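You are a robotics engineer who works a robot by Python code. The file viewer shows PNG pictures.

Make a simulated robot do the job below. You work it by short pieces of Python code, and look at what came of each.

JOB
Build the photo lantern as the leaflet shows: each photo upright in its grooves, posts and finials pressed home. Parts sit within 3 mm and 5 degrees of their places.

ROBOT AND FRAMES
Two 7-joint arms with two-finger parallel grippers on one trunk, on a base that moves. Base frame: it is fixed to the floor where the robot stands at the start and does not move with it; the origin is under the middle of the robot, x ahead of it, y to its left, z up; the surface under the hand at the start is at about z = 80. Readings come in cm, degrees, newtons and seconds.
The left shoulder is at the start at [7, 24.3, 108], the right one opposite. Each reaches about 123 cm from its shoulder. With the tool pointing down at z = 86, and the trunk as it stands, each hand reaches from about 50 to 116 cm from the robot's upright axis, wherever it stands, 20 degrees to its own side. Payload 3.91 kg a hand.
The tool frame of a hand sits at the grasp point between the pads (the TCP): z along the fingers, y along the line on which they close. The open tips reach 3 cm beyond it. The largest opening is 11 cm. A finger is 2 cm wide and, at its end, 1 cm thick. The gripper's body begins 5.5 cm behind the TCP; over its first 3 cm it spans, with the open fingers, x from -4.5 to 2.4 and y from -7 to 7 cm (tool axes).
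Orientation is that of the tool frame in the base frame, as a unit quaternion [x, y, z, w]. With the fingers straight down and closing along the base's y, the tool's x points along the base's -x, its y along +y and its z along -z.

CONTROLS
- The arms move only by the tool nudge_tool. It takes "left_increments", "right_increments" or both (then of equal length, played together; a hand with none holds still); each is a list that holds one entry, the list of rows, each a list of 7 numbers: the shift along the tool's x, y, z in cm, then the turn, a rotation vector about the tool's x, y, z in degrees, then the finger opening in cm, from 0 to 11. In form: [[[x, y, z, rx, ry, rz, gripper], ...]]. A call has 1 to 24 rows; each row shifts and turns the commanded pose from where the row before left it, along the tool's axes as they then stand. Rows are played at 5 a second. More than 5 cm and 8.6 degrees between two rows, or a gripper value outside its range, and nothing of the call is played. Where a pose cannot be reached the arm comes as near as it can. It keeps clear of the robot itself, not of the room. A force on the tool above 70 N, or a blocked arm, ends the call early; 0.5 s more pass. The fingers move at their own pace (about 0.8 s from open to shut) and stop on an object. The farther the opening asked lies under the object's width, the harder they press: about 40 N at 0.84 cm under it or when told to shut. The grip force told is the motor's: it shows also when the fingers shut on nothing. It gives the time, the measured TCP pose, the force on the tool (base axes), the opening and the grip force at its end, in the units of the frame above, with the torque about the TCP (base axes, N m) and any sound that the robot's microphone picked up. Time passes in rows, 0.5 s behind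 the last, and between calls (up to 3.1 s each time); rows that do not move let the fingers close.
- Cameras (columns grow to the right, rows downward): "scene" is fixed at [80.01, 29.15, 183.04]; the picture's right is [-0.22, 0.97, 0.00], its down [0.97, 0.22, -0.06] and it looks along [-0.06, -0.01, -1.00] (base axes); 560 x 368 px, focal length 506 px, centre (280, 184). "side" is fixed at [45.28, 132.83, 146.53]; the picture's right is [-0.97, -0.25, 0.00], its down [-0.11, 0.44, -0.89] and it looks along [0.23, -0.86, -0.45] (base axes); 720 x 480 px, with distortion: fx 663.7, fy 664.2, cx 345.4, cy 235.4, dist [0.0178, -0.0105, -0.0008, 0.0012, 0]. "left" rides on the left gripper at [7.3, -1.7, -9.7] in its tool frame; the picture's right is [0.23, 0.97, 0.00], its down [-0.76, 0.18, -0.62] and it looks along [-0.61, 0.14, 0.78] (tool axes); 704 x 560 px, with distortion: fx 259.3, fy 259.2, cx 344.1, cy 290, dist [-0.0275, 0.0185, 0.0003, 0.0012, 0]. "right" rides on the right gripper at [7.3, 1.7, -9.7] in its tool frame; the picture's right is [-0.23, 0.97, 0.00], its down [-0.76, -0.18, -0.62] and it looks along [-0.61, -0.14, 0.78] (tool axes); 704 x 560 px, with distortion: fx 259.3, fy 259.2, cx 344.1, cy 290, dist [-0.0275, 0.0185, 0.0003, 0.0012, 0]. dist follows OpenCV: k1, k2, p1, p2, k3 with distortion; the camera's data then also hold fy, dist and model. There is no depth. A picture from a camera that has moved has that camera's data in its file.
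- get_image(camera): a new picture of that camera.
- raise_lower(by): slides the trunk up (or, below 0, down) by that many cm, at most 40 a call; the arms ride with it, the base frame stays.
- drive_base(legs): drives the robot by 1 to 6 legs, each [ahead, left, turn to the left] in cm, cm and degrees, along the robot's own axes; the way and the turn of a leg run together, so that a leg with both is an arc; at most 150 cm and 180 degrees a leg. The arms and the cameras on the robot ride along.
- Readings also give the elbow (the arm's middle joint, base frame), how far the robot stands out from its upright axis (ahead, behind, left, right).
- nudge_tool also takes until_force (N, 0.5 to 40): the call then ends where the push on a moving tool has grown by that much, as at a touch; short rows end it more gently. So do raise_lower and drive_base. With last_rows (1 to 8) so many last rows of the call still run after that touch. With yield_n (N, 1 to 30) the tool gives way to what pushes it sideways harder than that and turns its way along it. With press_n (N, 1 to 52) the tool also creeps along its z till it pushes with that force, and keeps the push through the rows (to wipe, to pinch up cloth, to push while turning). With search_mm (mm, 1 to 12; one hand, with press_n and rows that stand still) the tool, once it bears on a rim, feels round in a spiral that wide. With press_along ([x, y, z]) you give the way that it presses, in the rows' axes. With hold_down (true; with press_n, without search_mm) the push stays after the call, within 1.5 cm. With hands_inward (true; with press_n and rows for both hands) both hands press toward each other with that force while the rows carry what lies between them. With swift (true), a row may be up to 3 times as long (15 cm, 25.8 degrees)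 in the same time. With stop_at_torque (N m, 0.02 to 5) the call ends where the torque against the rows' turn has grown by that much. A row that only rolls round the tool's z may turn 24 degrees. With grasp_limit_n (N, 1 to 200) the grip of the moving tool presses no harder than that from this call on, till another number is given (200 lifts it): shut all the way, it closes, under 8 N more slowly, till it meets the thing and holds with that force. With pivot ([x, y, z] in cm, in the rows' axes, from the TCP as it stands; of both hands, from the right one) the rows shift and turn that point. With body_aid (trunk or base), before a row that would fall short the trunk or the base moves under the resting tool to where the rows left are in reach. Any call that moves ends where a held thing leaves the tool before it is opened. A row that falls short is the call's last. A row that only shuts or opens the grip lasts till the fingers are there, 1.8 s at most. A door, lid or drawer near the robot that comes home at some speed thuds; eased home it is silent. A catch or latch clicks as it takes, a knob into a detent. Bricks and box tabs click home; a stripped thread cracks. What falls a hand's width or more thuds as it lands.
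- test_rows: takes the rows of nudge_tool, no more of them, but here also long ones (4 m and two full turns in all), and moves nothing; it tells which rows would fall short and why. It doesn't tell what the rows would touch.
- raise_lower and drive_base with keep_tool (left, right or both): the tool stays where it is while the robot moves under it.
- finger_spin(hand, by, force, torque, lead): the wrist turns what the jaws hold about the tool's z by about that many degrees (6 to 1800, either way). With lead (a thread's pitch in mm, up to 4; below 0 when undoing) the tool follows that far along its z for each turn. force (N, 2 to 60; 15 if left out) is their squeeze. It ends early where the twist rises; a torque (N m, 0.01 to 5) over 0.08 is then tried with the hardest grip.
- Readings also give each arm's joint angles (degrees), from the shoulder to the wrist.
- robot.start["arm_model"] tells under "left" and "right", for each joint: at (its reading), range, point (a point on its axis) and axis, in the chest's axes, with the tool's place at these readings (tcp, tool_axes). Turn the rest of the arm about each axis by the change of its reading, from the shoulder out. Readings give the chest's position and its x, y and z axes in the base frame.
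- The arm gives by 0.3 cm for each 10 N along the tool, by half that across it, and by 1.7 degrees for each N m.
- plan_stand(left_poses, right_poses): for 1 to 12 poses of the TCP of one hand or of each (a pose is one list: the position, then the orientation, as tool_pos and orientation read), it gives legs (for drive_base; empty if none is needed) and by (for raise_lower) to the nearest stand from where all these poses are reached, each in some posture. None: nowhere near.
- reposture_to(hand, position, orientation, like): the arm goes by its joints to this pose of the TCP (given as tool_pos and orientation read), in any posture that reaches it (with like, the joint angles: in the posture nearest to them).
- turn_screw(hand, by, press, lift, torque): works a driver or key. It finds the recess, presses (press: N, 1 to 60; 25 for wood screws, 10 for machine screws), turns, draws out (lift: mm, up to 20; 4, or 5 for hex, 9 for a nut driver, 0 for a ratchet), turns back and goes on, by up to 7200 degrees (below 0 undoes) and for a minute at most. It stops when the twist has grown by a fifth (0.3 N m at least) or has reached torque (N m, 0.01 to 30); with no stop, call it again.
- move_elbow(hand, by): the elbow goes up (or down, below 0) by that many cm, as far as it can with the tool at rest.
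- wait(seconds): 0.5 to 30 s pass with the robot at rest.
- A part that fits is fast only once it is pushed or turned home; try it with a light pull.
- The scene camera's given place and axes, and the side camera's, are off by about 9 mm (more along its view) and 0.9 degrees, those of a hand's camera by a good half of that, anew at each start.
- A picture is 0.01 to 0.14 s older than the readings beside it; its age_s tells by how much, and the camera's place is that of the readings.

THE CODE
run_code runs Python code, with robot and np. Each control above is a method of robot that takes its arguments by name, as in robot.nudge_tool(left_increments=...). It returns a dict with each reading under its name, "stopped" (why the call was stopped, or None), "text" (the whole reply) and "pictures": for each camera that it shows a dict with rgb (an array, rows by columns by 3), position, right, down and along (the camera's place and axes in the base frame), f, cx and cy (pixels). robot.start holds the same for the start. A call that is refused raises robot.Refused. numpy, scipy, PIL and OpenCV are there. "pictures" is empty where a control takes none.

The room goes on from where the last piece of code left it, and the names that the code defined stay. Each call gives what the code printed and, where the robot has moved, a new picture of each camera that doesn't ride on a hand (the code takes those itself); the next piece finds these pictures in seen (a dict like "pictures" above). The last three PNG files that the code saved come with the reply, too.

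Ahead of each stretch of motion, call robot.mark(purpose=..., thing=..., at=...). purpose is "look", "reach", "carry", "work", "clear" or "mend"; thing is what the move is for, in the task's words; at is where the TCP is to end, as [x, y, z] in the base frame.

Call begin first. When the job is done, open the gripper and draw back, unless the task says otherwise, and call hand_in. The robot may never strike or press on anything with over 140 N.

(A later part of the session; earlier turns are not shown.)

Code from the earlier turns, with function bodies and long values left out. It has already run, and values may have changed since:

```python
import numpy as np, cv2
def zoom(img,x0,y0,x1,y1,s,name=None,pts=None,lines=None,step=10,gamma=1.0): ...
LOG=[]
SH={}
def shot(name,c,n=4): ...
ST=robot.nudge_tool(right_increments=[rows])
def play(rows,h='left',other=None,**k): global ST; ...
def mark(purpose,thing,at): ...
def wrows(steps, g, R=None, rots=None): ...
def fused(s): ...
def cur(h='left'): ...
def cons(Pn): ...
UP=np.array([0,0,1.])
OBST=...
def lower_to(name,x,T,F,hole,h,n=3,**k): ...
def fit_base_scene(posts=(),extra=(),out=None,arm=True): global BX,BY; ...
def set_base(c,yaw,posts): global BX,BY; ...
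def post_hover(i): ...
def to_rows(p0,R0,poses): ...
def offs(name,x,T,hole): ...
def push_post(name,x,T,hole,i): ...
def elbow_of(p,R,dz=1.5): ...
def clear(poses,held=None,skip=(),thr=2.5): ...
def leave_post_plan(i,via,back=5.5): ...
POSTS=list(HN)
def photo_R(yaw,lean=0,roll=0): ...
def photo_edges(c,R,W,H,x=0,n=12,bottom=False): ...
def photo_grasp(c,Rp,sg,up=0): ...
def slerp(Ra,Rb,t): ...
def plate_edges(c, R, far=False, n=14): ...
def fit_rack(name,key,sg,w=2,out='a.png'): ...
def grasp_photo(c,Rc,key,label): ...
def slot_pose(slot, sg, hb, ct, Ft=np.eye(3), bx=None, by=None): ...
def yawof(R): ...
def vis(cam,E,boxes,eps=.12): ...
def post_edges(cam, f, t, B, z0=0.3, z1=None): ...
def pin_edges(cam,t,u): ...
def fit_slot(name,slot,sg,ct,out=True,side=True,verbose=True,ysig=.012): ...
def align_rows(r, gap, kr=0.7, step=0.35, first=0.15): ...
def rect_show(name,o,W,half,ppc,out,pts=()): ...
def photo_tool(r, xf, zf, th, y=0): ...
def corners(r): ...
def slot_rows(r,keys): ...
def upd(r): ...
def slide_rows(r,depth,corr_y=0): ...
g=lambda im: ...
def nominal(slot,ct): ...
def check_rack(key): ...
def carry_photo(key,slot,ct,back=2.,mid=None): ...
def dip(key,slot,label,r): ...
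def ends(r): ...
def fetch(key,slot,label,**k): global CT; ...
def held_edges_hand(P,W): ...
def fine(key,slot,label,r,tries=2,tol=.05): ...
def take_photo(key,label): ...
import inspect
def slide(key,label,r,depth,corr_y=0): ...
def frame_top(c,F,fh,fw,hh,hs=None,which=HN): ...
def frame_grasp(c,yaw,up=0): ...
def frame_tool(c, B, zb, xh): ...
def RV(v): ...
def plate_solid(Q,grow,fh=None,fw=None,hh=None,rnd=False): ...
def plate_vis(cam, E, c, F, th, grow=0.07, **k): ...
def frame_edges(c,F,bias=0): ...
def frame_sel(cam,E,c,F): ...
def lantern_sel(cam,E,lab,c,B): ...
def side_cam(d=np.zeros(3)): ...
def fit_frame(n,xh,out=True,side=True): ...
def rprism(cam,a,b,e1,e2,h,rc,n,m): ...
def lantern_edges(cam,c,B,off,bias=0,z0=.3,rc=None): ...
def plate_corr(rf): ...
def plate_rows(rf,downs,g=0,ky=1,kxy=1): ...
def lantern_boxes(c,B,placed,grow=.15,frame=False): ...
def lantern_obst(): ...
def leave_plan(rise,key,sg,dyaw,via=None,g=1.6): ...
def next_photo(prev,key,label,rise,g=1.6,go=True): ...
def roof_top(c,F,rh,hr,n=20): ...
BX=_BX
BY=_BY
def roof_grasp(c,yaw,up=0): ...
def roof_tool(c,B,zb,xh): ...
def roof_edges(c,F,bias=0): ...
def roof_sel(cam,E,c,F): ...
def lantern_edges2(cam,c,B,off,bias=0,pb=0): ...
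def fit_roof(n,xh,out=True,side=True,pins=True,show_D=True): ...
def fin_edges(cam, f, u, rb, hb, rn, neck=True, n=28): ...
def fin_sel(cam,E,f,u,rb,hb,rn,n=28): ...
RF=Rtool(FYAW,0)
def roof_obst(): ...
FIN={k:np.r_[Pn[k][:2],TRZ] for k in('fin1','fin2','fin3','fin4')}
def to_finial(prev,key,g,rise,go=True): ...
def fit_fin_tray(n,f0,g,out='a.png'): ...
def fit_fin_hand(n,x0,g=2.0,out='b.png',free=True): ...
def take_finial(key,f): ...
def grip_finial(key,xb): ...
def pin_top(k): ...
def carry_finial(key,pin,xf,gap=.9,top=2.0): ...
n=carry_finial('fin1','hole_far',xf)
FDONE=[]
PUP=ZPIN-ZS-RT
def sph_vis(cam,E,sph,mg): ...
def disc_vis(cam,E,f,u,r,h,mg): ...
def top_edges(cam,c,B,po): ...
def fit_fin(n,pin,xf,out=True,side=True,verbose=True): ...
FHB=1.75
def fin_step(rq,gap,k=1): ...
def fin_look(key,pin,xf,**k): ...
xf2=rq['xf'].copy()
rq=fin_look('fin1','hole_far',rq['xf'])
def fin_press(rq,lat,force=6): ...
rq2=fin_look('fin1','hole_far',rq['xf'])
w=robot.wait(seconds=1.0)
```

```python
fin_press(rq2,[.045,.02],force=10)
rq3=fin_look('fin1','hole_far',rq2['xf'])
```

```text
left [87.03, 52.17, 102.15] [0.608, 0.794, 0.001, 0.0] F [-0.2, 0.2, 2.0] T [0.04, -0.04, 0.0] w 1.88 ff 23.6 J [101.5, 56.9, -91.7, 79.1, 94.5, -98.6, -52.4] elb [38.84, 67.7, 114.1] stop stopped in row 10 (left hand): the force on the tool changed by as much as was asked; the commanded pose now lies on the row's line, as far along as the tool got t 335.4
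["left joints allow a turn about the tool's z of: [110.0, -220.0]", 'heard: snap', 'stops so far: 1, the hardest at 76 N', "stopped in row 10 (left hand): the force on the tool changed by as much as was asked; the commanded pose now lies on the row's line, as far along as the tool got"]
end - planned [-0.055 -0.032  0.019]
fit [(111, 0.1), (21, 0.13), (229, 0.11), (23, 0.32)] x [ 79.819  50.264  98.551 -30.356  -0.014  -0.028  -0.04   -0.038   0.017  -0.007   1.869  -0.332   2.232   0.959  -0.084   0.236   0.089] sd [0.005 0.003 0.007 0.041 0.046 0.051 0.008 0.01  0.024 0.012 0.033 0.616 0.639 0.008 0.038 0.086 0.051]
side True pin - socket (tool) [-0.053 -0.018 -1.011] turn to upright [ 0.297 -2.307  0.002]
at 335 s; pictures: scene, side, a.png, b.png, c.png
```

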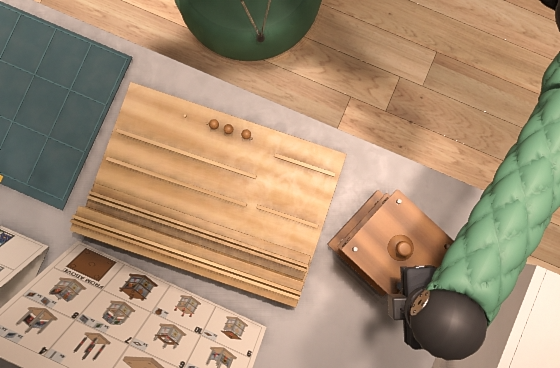

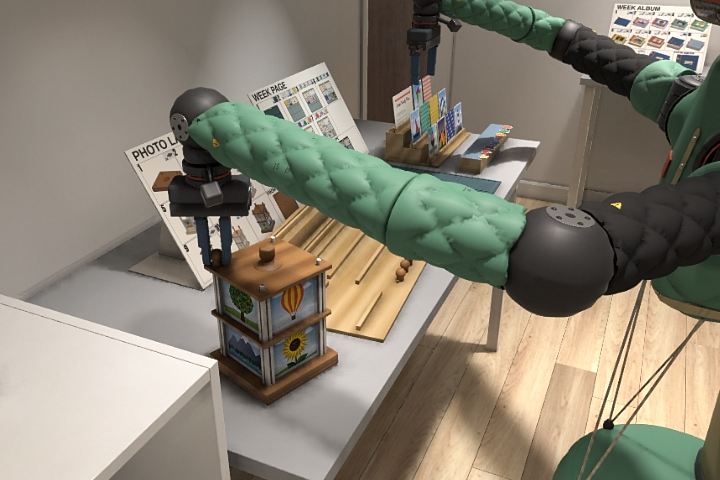

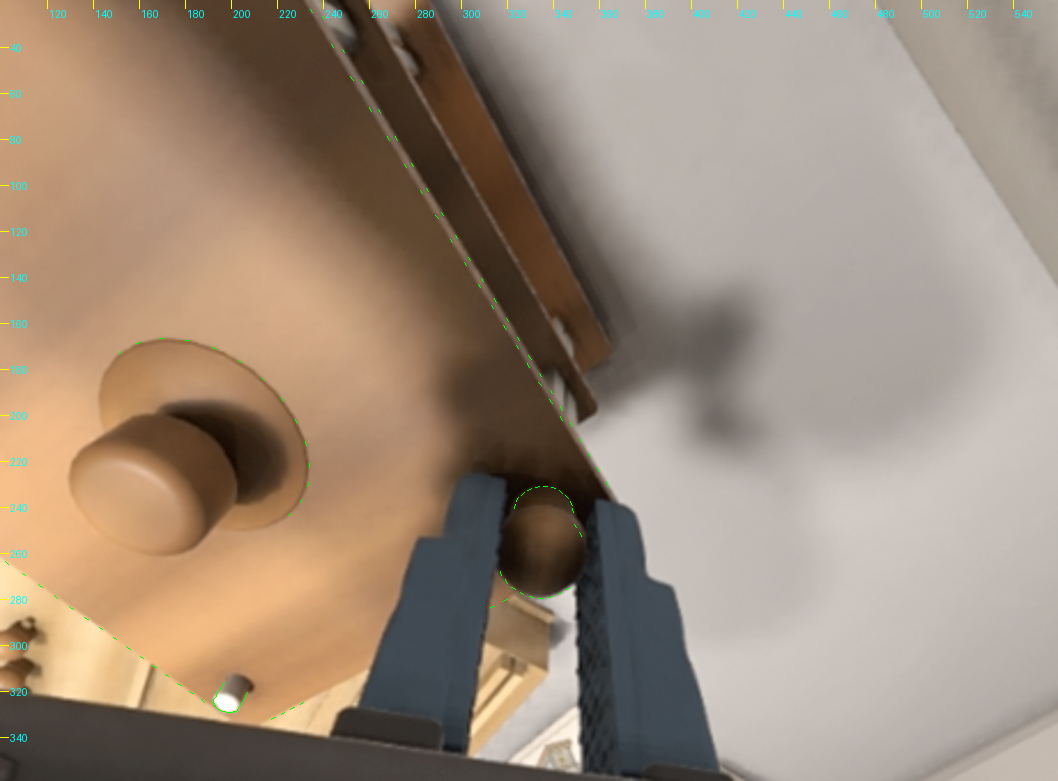

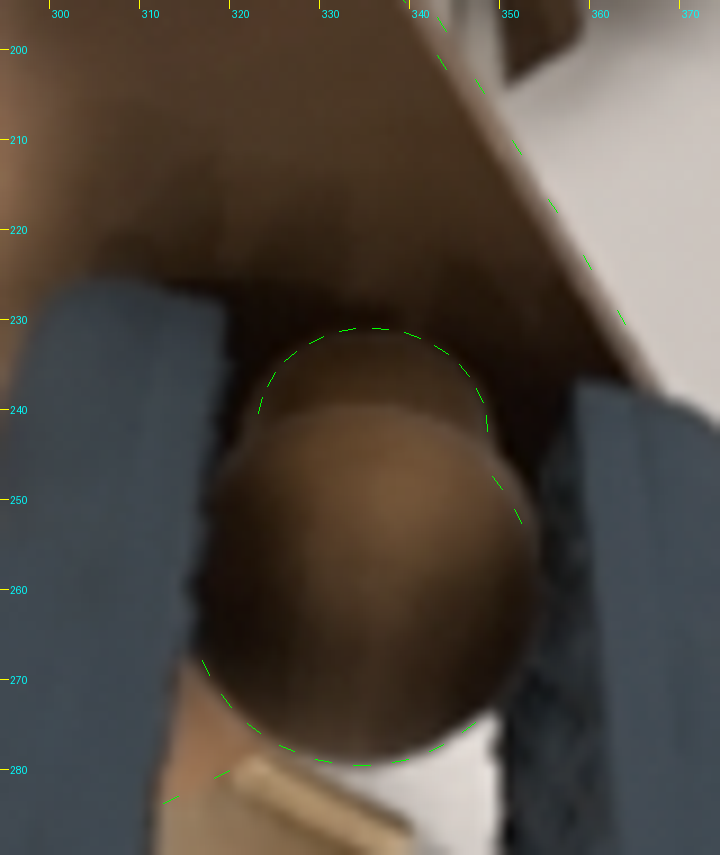

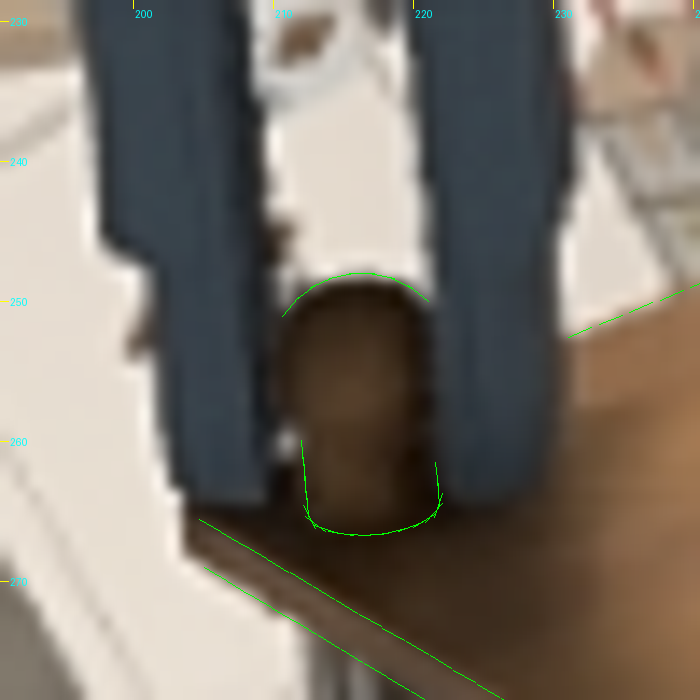

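```python
def fin_done(pin,rq):
    FDONE.append(pin); x=rq['x']; set_base([x[0]-.05,x[1],82.18],x[3],POSTS); lantern_obst(); roof_obst()
    for k in FDONE: OBST['f_'+k]=(pin_top(k)+UP*(1.4-PUP),RF,np.array([1,1,1.4]))
fin_done('hole_far',rq3)
for k in('fin2','fin3','fin4'): FIN[k][2]=80.58
def take_finial(key,f):
    p,R=cur(); q=f+UP*3.7; d=q-p
    rows=wrows([[d[0],d[1],d[2]*.25],[0,0,d[2]*.35],[0,0,d[2]*.25],[0,0,d[2]*.15]],3.2,R); mark('reach','finial',q); play(rows,until_force=5)
    if ST['stopped']: return
    n=key+'_down'; shot(n,'left'); p,R=fused(SH[n]); zb=p[2]-(80.62+FHB)
    x,_=fit_fin_hand(n,[0,0,zb,0,0,.97],3.2,'a.png',free=False); print('ball in tool',x[:3]); return x
f=to_finial('finial','fin2',3.2,3.6)
zoom(shot('tmp','side',6),185,220,345,330,5.5,'c.png',gamma=.8)
```

```text
clearances {('fing', 'f_hole_far'): (1.32, 0), ('fing', 'knob'): (1.88, 2), ('fing', 'fin2'): (1.07, 25), ('fing', 'fin3'): (1.74, 25)} of 26
3 13 [64.526 19.202 87.18 ]
every row is in reach
left [87.06, 52.12, 105.61] [0.608, 0.794, 0.0, -0.001] F [0.0, 0.6, 0.1] T [0.01, -0.02, -0.01] w 3.17 ff 0.0 J [103.1, 56.1, -90.3, 77.9, 94.8, -101.4, -52.6] elb [39.58, 67.03, 115.34] stop None t 336.8
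["left joints allow a turn about the tool's z of: [110.0, -220.0]", 'stops so far: 1, the hardest at 76 N']
left [64.24, 19.12, 87.28] [0.611, 0.792, 0.0, 0.001] F [-0.2, 0.6, 0.2] T [0.0, 0.05, -0.03] w 3.17 ff 0.0 J [93.3, 52.4, -95.1, 122.6, 89.9, -86.5, -5.1] elb [42.76, 64.67, 109.36] stop None t 340.3
["left joints allow a turn about the tool's z of: [160.0, -170.0]", 'stops so far: 1, the hardest at 76 N']
[-0.084 -0.075  0.029] 0.2958071289441851
fit [(25, 0.23)] x [64.617 19.283 80.579  0.966  1.77   0.704] sd [0.01  0.016 0.02  0.008 0.034 0.009]
at 340 s; pictures: scene, side, a.png, c.png
```

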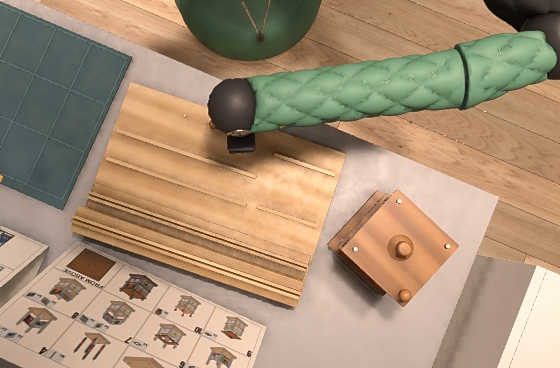

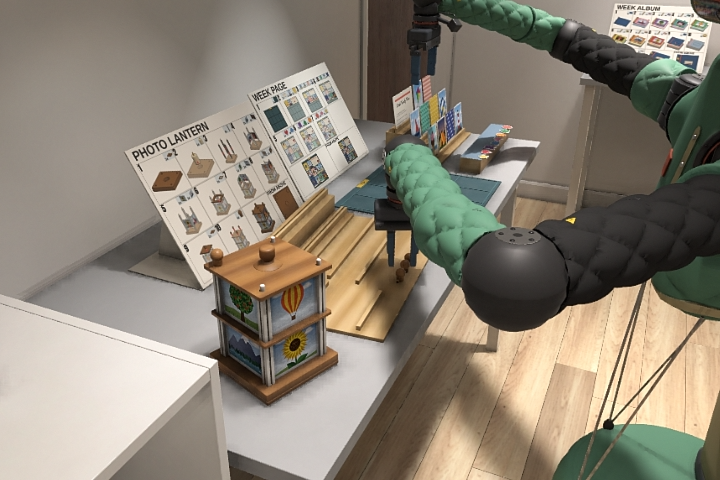

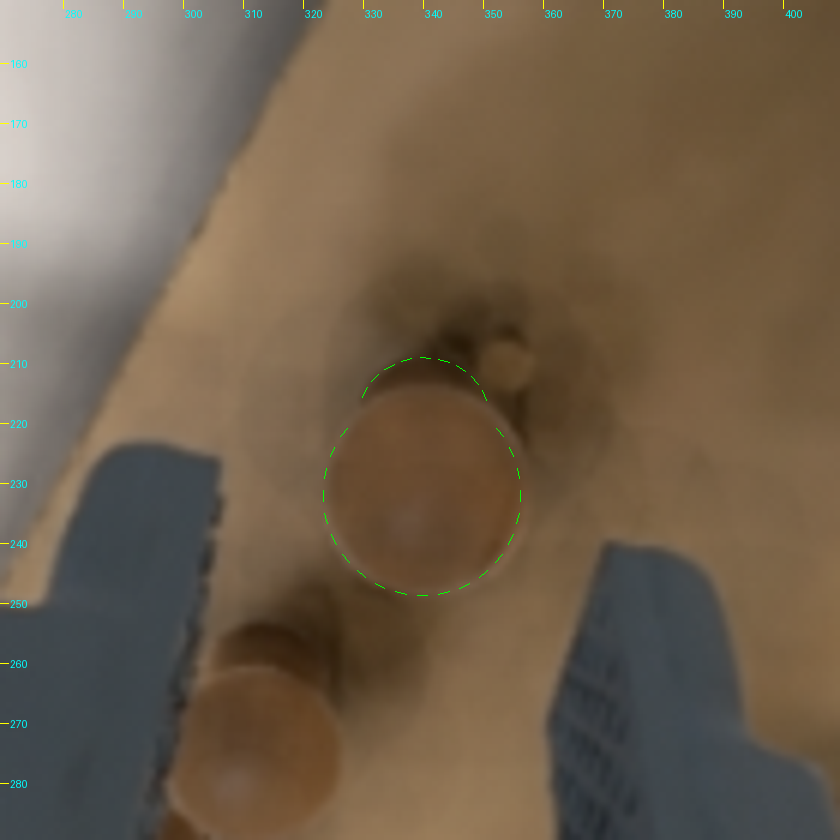

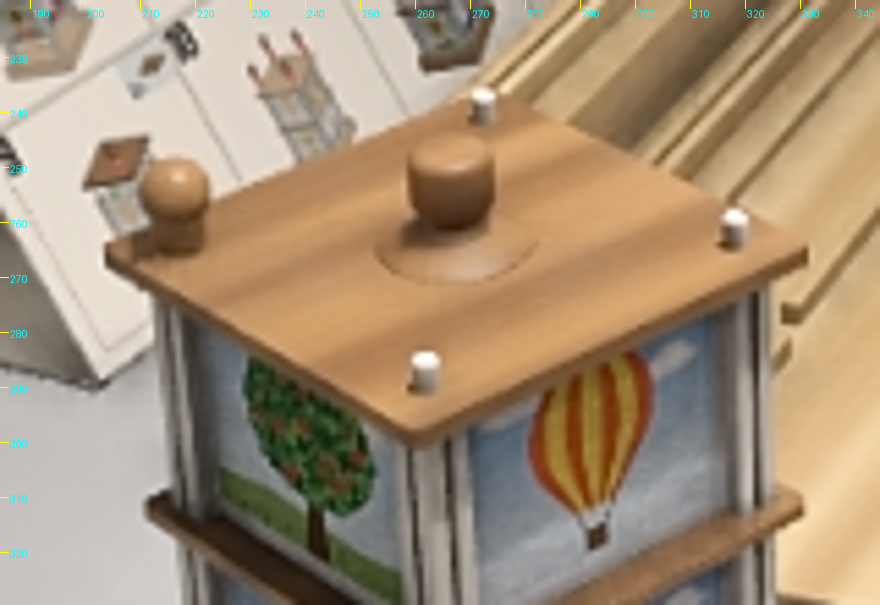

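```python
xb=take_finial('fin2',f+[0,0,.05])
if xb is not None and abs(xb[1])<.35 and abs(xb[0])<.4: xf=grip_finial('fin2',xb)
```

```text
left [64.42, 19.49, 84.34] [0.611, 0.792, 0.0, 0.001] F [0.3, 1.1, 0.4] T [0.04, -0.03, 0.0] w 3.17 ff 0.0 J [91.1, 52.5, -95.9, 122.3, 87.4, -85.0, -5.4] elb [43.13, 64.88, 107.99] stop None t 342.0
["left joints allow a turn about the tool's z of: [160.0, -170.0]", 'stops so far: 1, the hardest at 76 N']
fit [(28, 0.34)] x [-0.218 -0.048  2.004  0.    -0.     0.957] sd [0.014 0.006 0.02  0.01  0.01  0.005]
ball in tool [-0.218 -0.048  2.004]
left [64.44, 19.36, 84.19] [0.611, 0.792, -0.001, -0.001] F [-0.9, -0.4, -0.1] T [0.0, 0.0, -0.01] w 1.87 ff 23.7 J [91.1, 52.4, -96.0, 122.2, 87.4, -85.2, -5.4] elb [43.13, 64.88, 107.99] stop None t 343.4
["left joints allow a turn about the tool's z of: [160.0, -170.0]", 'stops so far: 1, the hardest at 76 N']
fit [(21, 0.14)] x [-0.215  0.01   2.001  2.106 -1.014  0.998] sd [0.018 0.011 0.02  0.517 0.673 0.007]
held: ball [-0.215  0.01   2.001] lean [ 2.106 -1.014] foot [-0.246 -0.055  3.75 ]
at 343 s; pictures: scene, side, a.png, b.png
```

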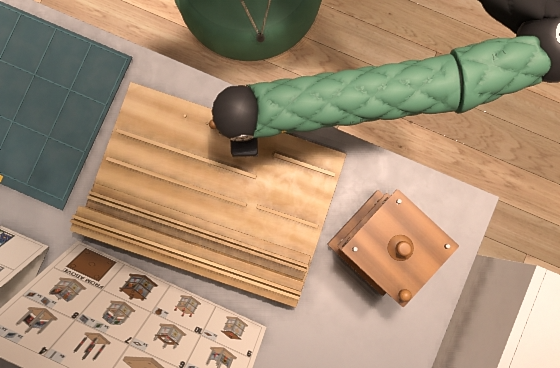

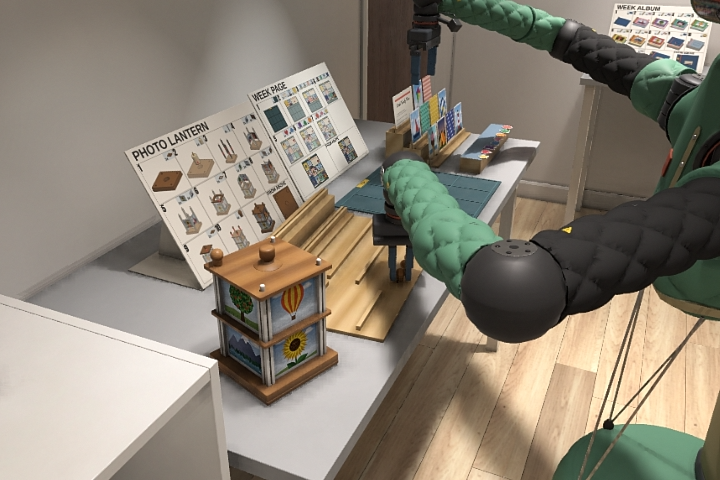

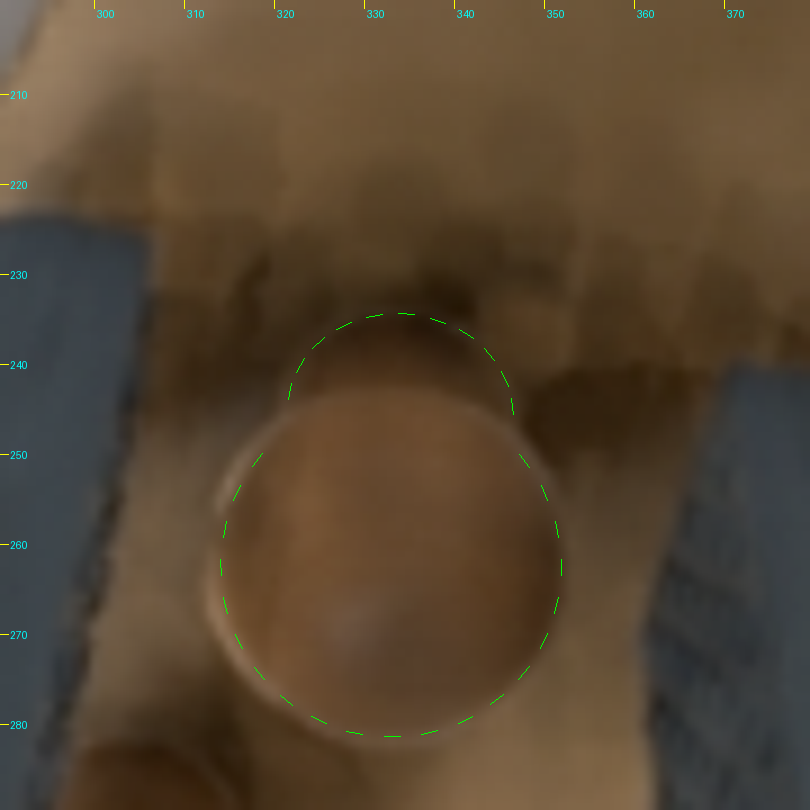

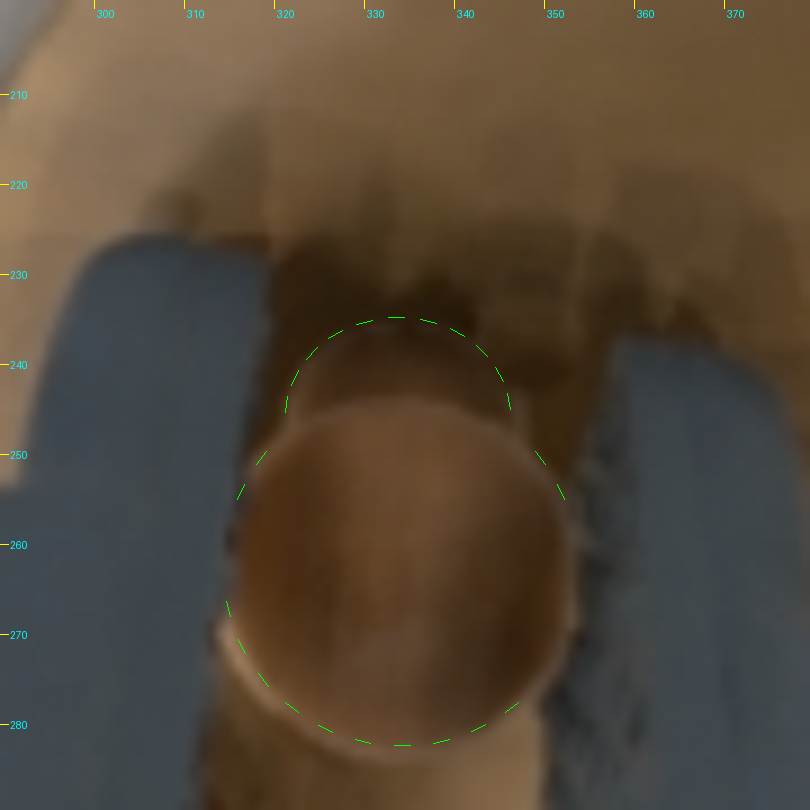

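```python
xf[2]=1.93; xf[0]+=.04; xf[3:5]=0
n=carry_finial('fin2','hole_left',xf,gap=.85)
if n: fit_fin(n,'hole_left',xf,out=False,side=False,verbose=False); rq=fit_fin(n,'hole_left',xf)
```

```text
clearances {('fing', 'fin3'): (1.77, 0), ('held', 'fin3'): (1.78, 0), ('fing', 'knob'): (1.67, 21), ('held', 'knob'): (1.93, 21), ('held', 'hole_left'): (0.75, 29), ('fing', 'hole_left'): (1.43, 29), ('held', 'roof'): (1.77, 29), ('fing', 'roof'): (2.45, 29), ('held', 'ph_left'): (2.45, 29), ('held', 'ph_front'): (2.45, 29)} of 30
16 [ 77.779  57.84  104.01 ]
every row is in reach
left [77.25, 57.96, 103.93] [0.607, 0.795, 0.001, 0.002] F [0.6, 0.0, 0.0] T [0.02, -0.02, -0.01] w 1.87 ff 23.1 J [102.6, 68.4, -89.3, 90.3, 94.5, -101.7, -52.4] elb [29.89, 72.99, 112.54] stop None t 347.8
["left joints allow a turn about the tool's z of: [120.0, -220.0]", 'stops so far: 1, the hardest at 76 N']
[-0.337  0.19  -0.096] 0.37635961942028734
side False pin - socket (tool) [-0.316  0.209  0.766] turn to upright [ 1.206 -0.563 -0.004]
fit [(91, 0.11), (20, 0.17), (190, 0.11), (24, 0.22)] x [ 79.803  50.211  98.592 -30.385  -0.066   0.074  -0.046  -0.044  -0.118  -0.019   1.774  -1.099  -0.124   0.99   -0.092   0.196   0.14 ] sd [0.005 0.01  0.017 0.047 0.084 0.072 0.011 0.015 0.03  0.014 0.034 0.593 0.812 0.011 0.046 0.111 0.066]
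side True pin - socket (tool) [-0.372  0.212  0.886] turn to upright [ 1.424  0.217 -0.001]
at 348 s; pictures: scene, side, a.png, b.png, c.png
```

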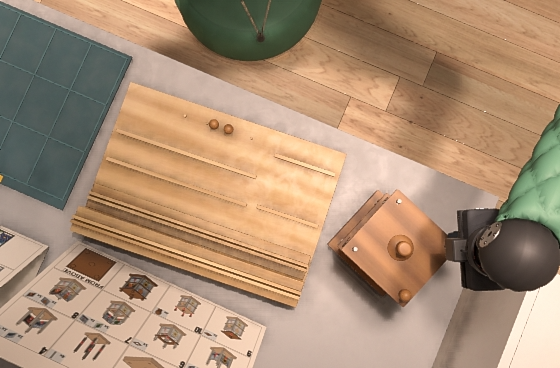

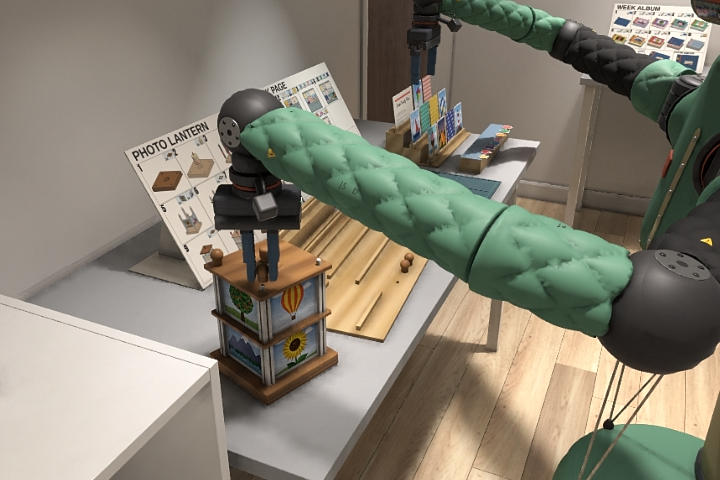

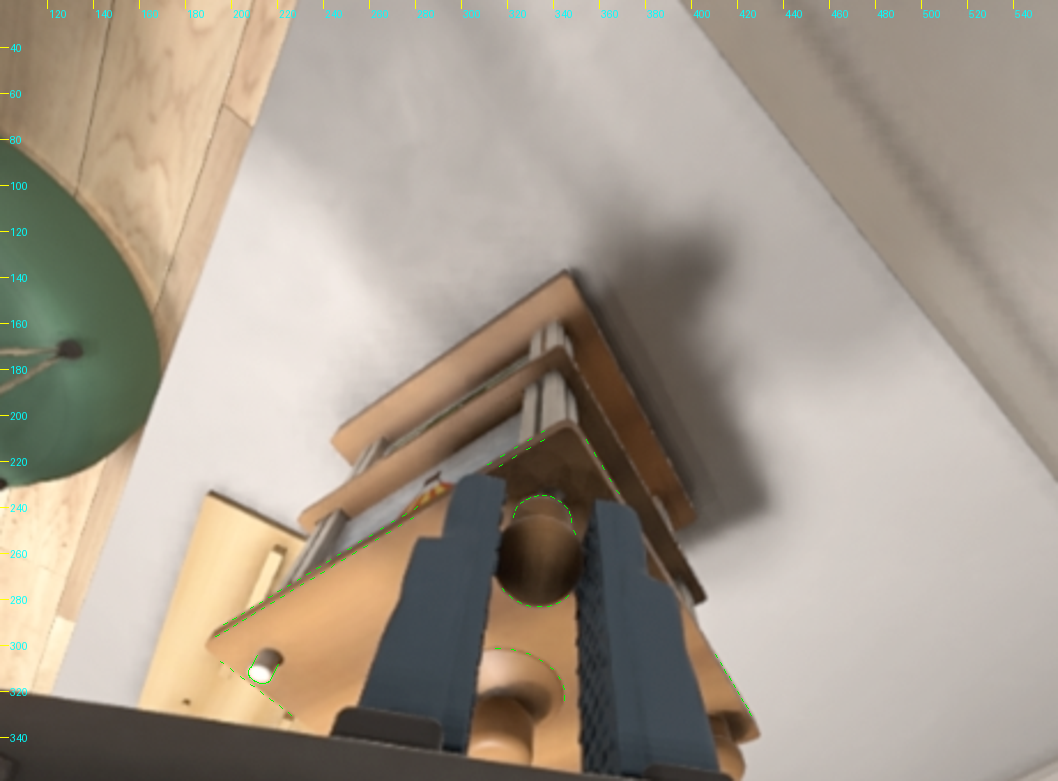

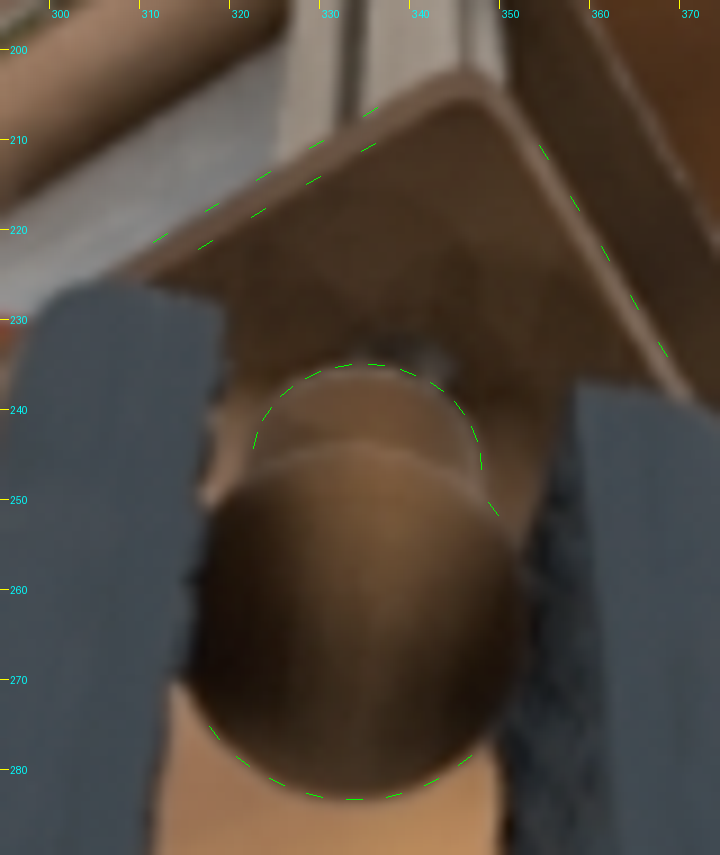

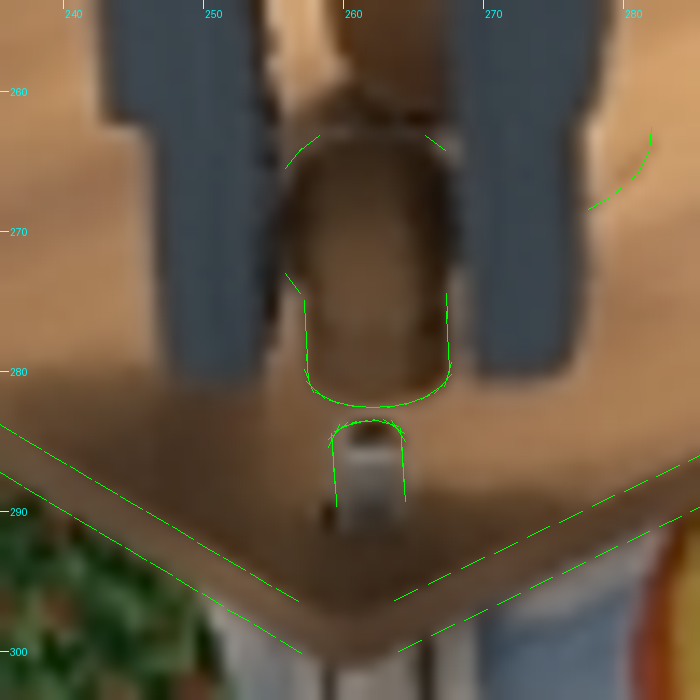

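```python
AIM=np.array([-.05,-.01,0])
def aimed(rq): r=dict(rq); r['D']=rq['D']-AIM; return r
fin_step(aimed(rq),.32,k=.9); rq=fin_look('fin2','hole_left',rq['xf'])
```

```text
left [77.55, 57.67, 103.54] [0.607, 0.795, 0.001, 0.002] F [0.1, 0.3, 0.0] T [0.0, -0.02, 0.01] w 1.87 ff 23.1 J [102.1, 68.1, -89.3, 90.3, 94.3, -101.2, -52.2] elb [29.96, 72.99, 112.35] stop None t 348.8
["left joints allow a turn about the tool's z of: [120.0, -220.0]", 'stops so far: 1, the hardest at 76 N']
fit [(104, 0.13), (21, 0.21), (183, 0.12), (22, 0.14)] x [ 79.764  50.284  98.664 -30.343   0.001   0.087  -0.038  -0.038  -0.069  -0.031   1.709  -0.003   0.949   0.989  -0.102   0.201   0.173] sd [0.004 0.009 0.016 0.043 0.085 0.07  0.01  0.015 0.028 0.013 0.034 0.555 0.752 0.01  0.046 0.111 0.066]
side True pin - socket (tool) [ 0.005 -0.025  0.417] turn to upright [ 0.365 -0.8   -0.006]
at 349 s; pictures: scene, side, a.png, b.png, c.png
```

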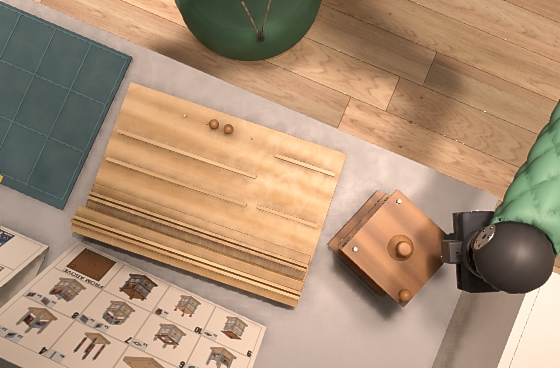

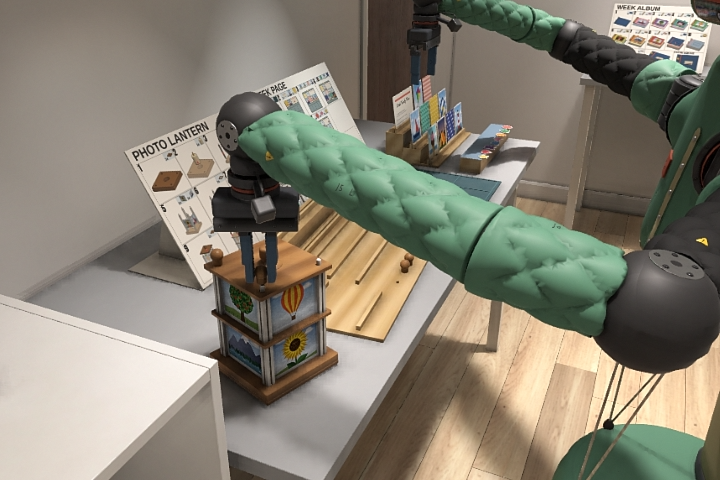

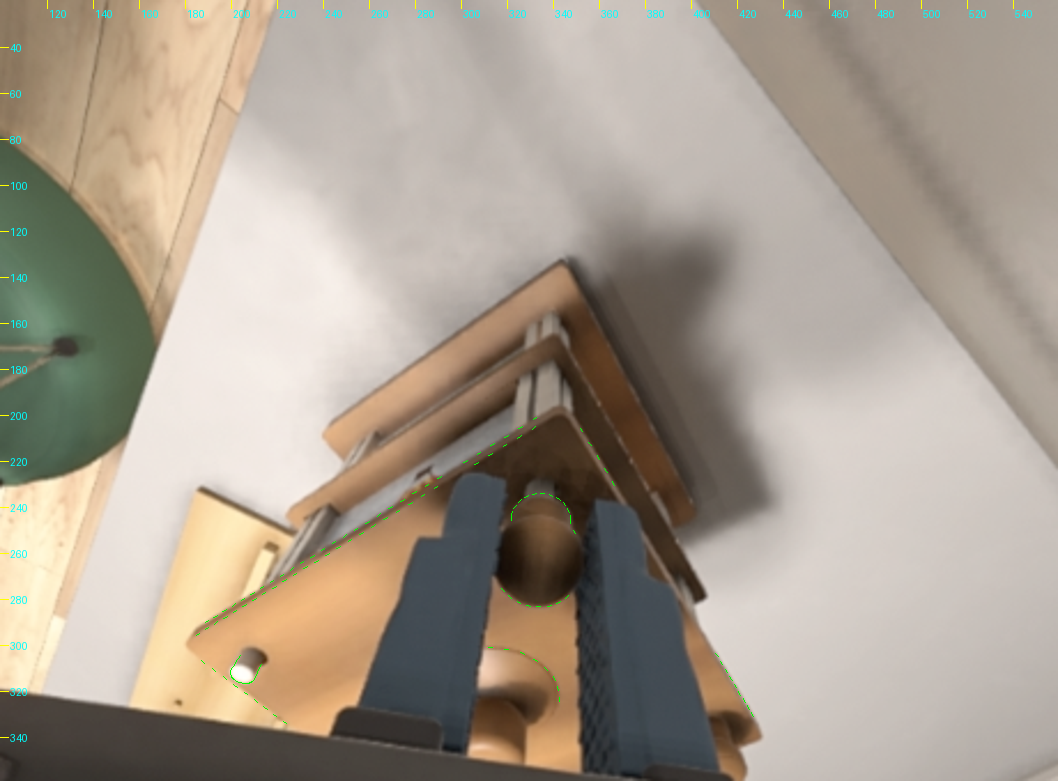

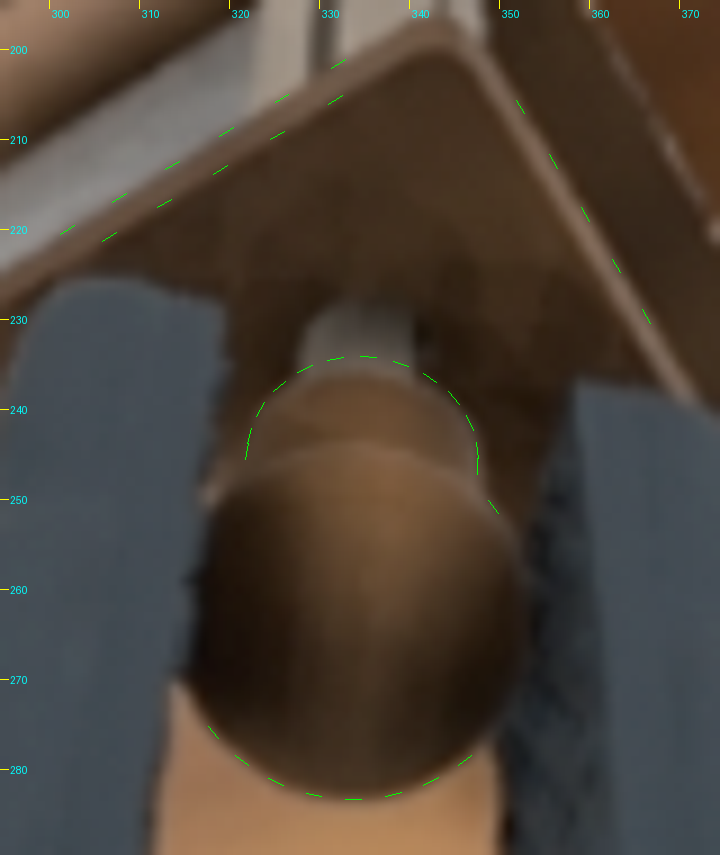

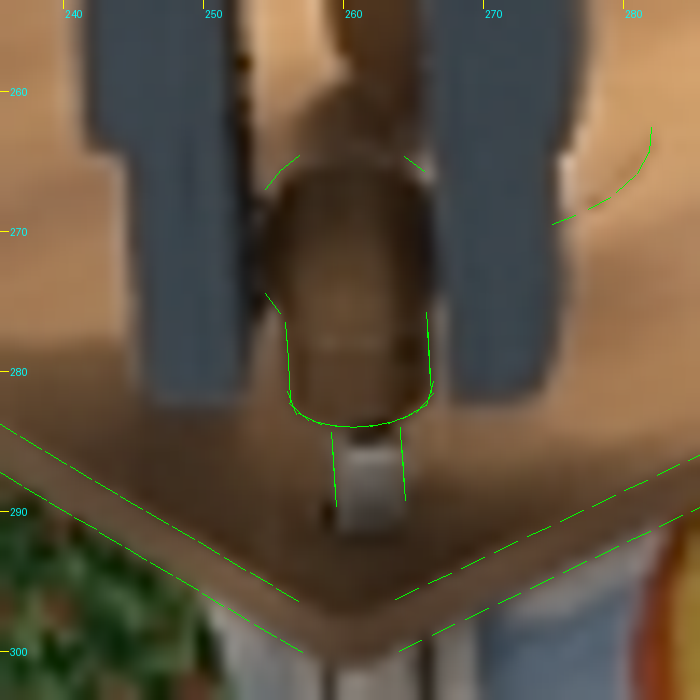

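```python
src=inspect.getsource(fit_fin)
src=src.replace("def fit_fin(n,pin,xf,out=True,side=True,verbose=True):","def fit_fin(n,pin,xf,out=True,side=True,verbose=True,mode=None):").replace("    def geo(x):\n        u=R@RV","    if mode=='z': sig[10]=.002\n    if mode=='fix': sig[8:14]=[1e-3,1e-3,1e-3,.01,.01,1e-3]; x0[11:13]=xf[3:5]\n    def geo(x):\n        u=R@RV")
exec(src)
n1=[k for k in SH if k.startswith('fin1_l') and not k.endswith('_sd')]; print(n1)
FDONE[:]=[]; _BX,_BY=BX.copy(),BY; BY=-29.95
r1=fit_fin('fin1_over','hole_far',np.array([.06,0,1.78,0,0,.97]),out=False,side=False,verbose=False,mode='z'); print(r1['xf'])
for k in n1:
    BY=-30.3 if k==n1[-1] else -29.95
    t=fit_fin(k,'hole_far',r1['xf'],out=False,side=False,verbose=False,mode='fix'); print('   ',k,t['x'][6:8])
FDONE[:]=['hole_far']; BX,BY=_BX,_BY
r2=fit_fin('fin2_over','hole_left',np.array([-.12,0,1.80,0,0,.97]),out=False,side=False,verbose=False,mode='z'); print(r2['xf'])
fit_fin(rq['n'],'hole_left',r2['xf'],out=False,side=True,verbose=False,mode='fix')
rq_=fit_fin(rq['n'],'hole_left',r2['xf'],side=False,mode='fix')
```

```text
['fin1_l120', 'fin1_l121', 'fin1_l122']
side False pin - socket (tool) [-0.429 -0.118  1.326] turn to upright [ 0.662  0.873 -0.   ]
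[ 0.13  -0.012  1.78  -0.696 -0.876  0.988]
side False pin - socket (tool) [-0.03   0.038  0.352] turn to upright [ 0.611  0.881 -0.001]
    fin1_l120 [-0.052 -0.061]
side False pin - socket (tool) [ 0.007  0.016 -0.097] turn to upright [0.67 0.84 0.  ]
    fin1_l121 [-0.034 -0.047]
side False pin - socket (tool) [-0.078 -0.017 -0.919] turn to upright [0.68  0.8   0.001]
    fin1_l122 [-0.034 -0.033]
side False pin - socket (tool) [-0.375  0.223  0.874] turn to upright [ 1.177 -1.463 -0.009]
[-0.166 -0.015  1.8   -0.807  1.466  0.972]
side True pin - socket (tool) [ 0.087 -0.063  0.333] turn to upright [ 1.189 -1.344 -0.011]
fit [(104, 0.1), (21, 0.21)] x [ 79.768  50.273  98.642 -30.393  -0.206   0.171  -0.039  -0.043  -0.166  -0.015   1.8    -0.807   1.466   0.972   0.      0.      0.   ] sd [0.005 0.011 0.023 0.052 0.147 0.143 0.011 0.017 0.001 0.001 0.001 0.01  0.01  0.001 0.3   0.3   0.3  ]
side False pin - socket (tool) [ 0.076 -0.061  0.373] turn to upright [ 1.304 -1.494 -0.012]
at 349 s; pictures: a.png, b.png
```

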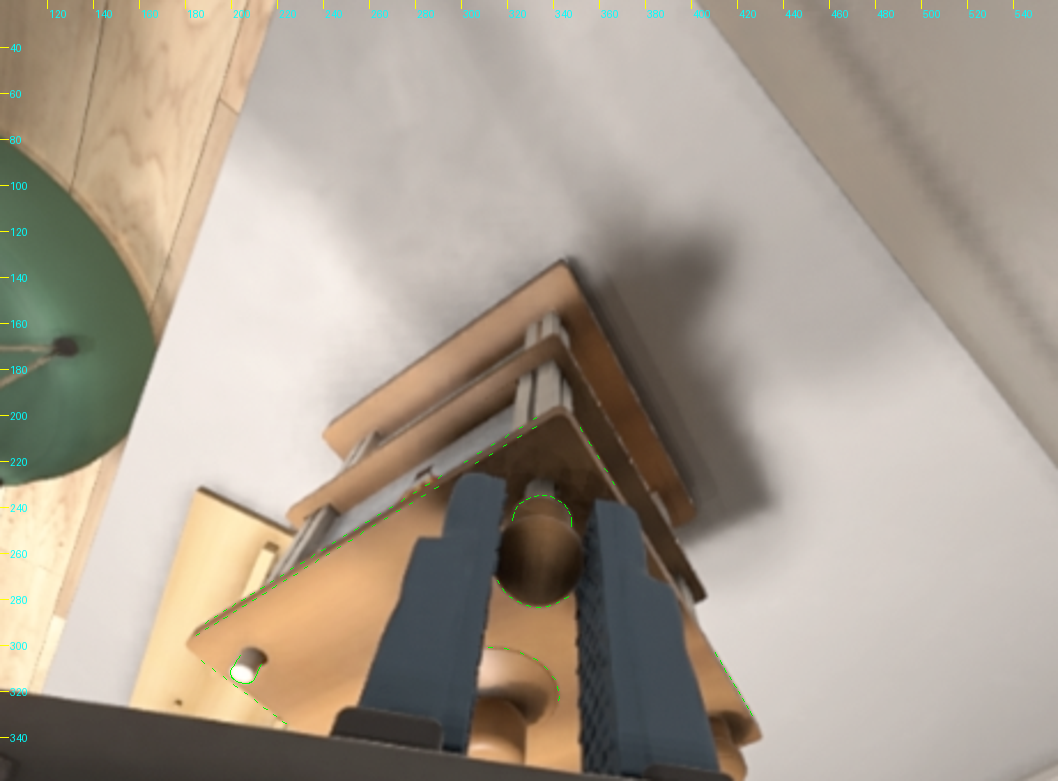

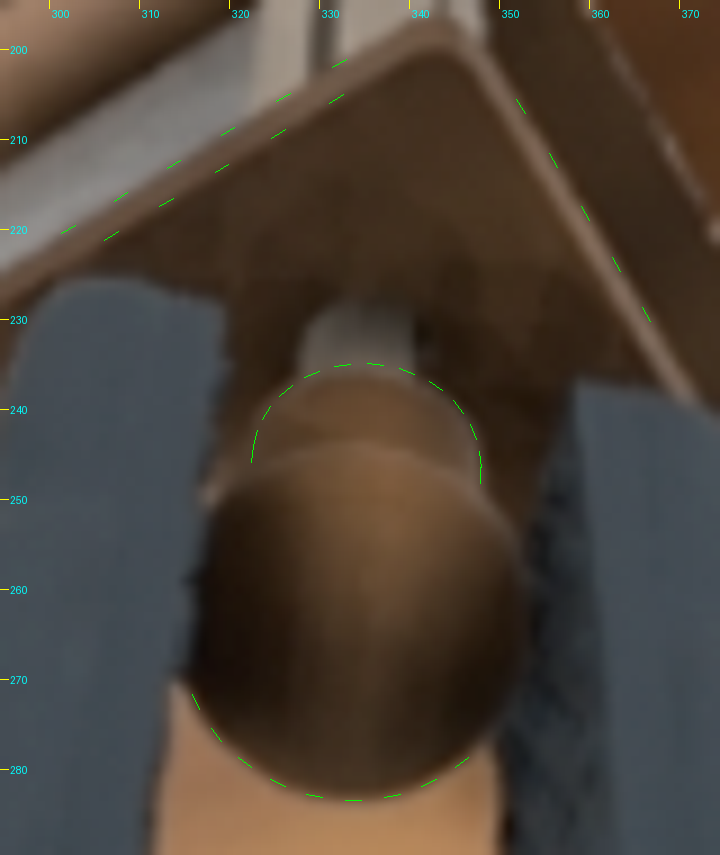

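```python
AIM=np.array([-.075,-.015,0])
fin_step(aimed(rq_),.25,k=.95); rq=fin_look('fin2','hole_left',r2['xf'],mode='fix'); print('to go',rq['D']-AIM)
```

```text
left [77.7, 57.81, 103.35] [0.607, 0.795, 0.001, 0.002] F [-0.2, 0.4, -0.1] T [0.01, 0.01, 0.03] w 1.87 ff 23.1 J [102.1, 68.1, -89.3, 90.2, 94.3, -101.2, -52.3] elb [29.96, 72.99, 112.35] stop None t 349.6
["left joints allow a turn about the tool's z of: [120.0, -220.0]", 'stops so far: 1, the hardest at 76 N']
fit [(104, 0.12), (19, 0.16), (186, 0.12), (25, 0.32)] x [ 79.857  50.284  98.676 -30.331  -0.006   0.066  -0.045  -0.026  -0.166  -0.015   1.8    -0.807   1.466   0.972  -0.007   0.199   0.183] sd [0.004 0.009 0.015 0.043 0.083 0.07  0.01  0.015 0.001 0.001 0.001 0.01  0.01  0.001 0.045 0.11  0.066]
side True pin - socket (tool) [ 0.092 -0.06   0.277] turn to upright [ 1.13  -1.323 -0.01 ]
to go [ 0.167 -0.045  0.277]
at 350 s; pictures: scene, side, a.png, b.png, c.png
```

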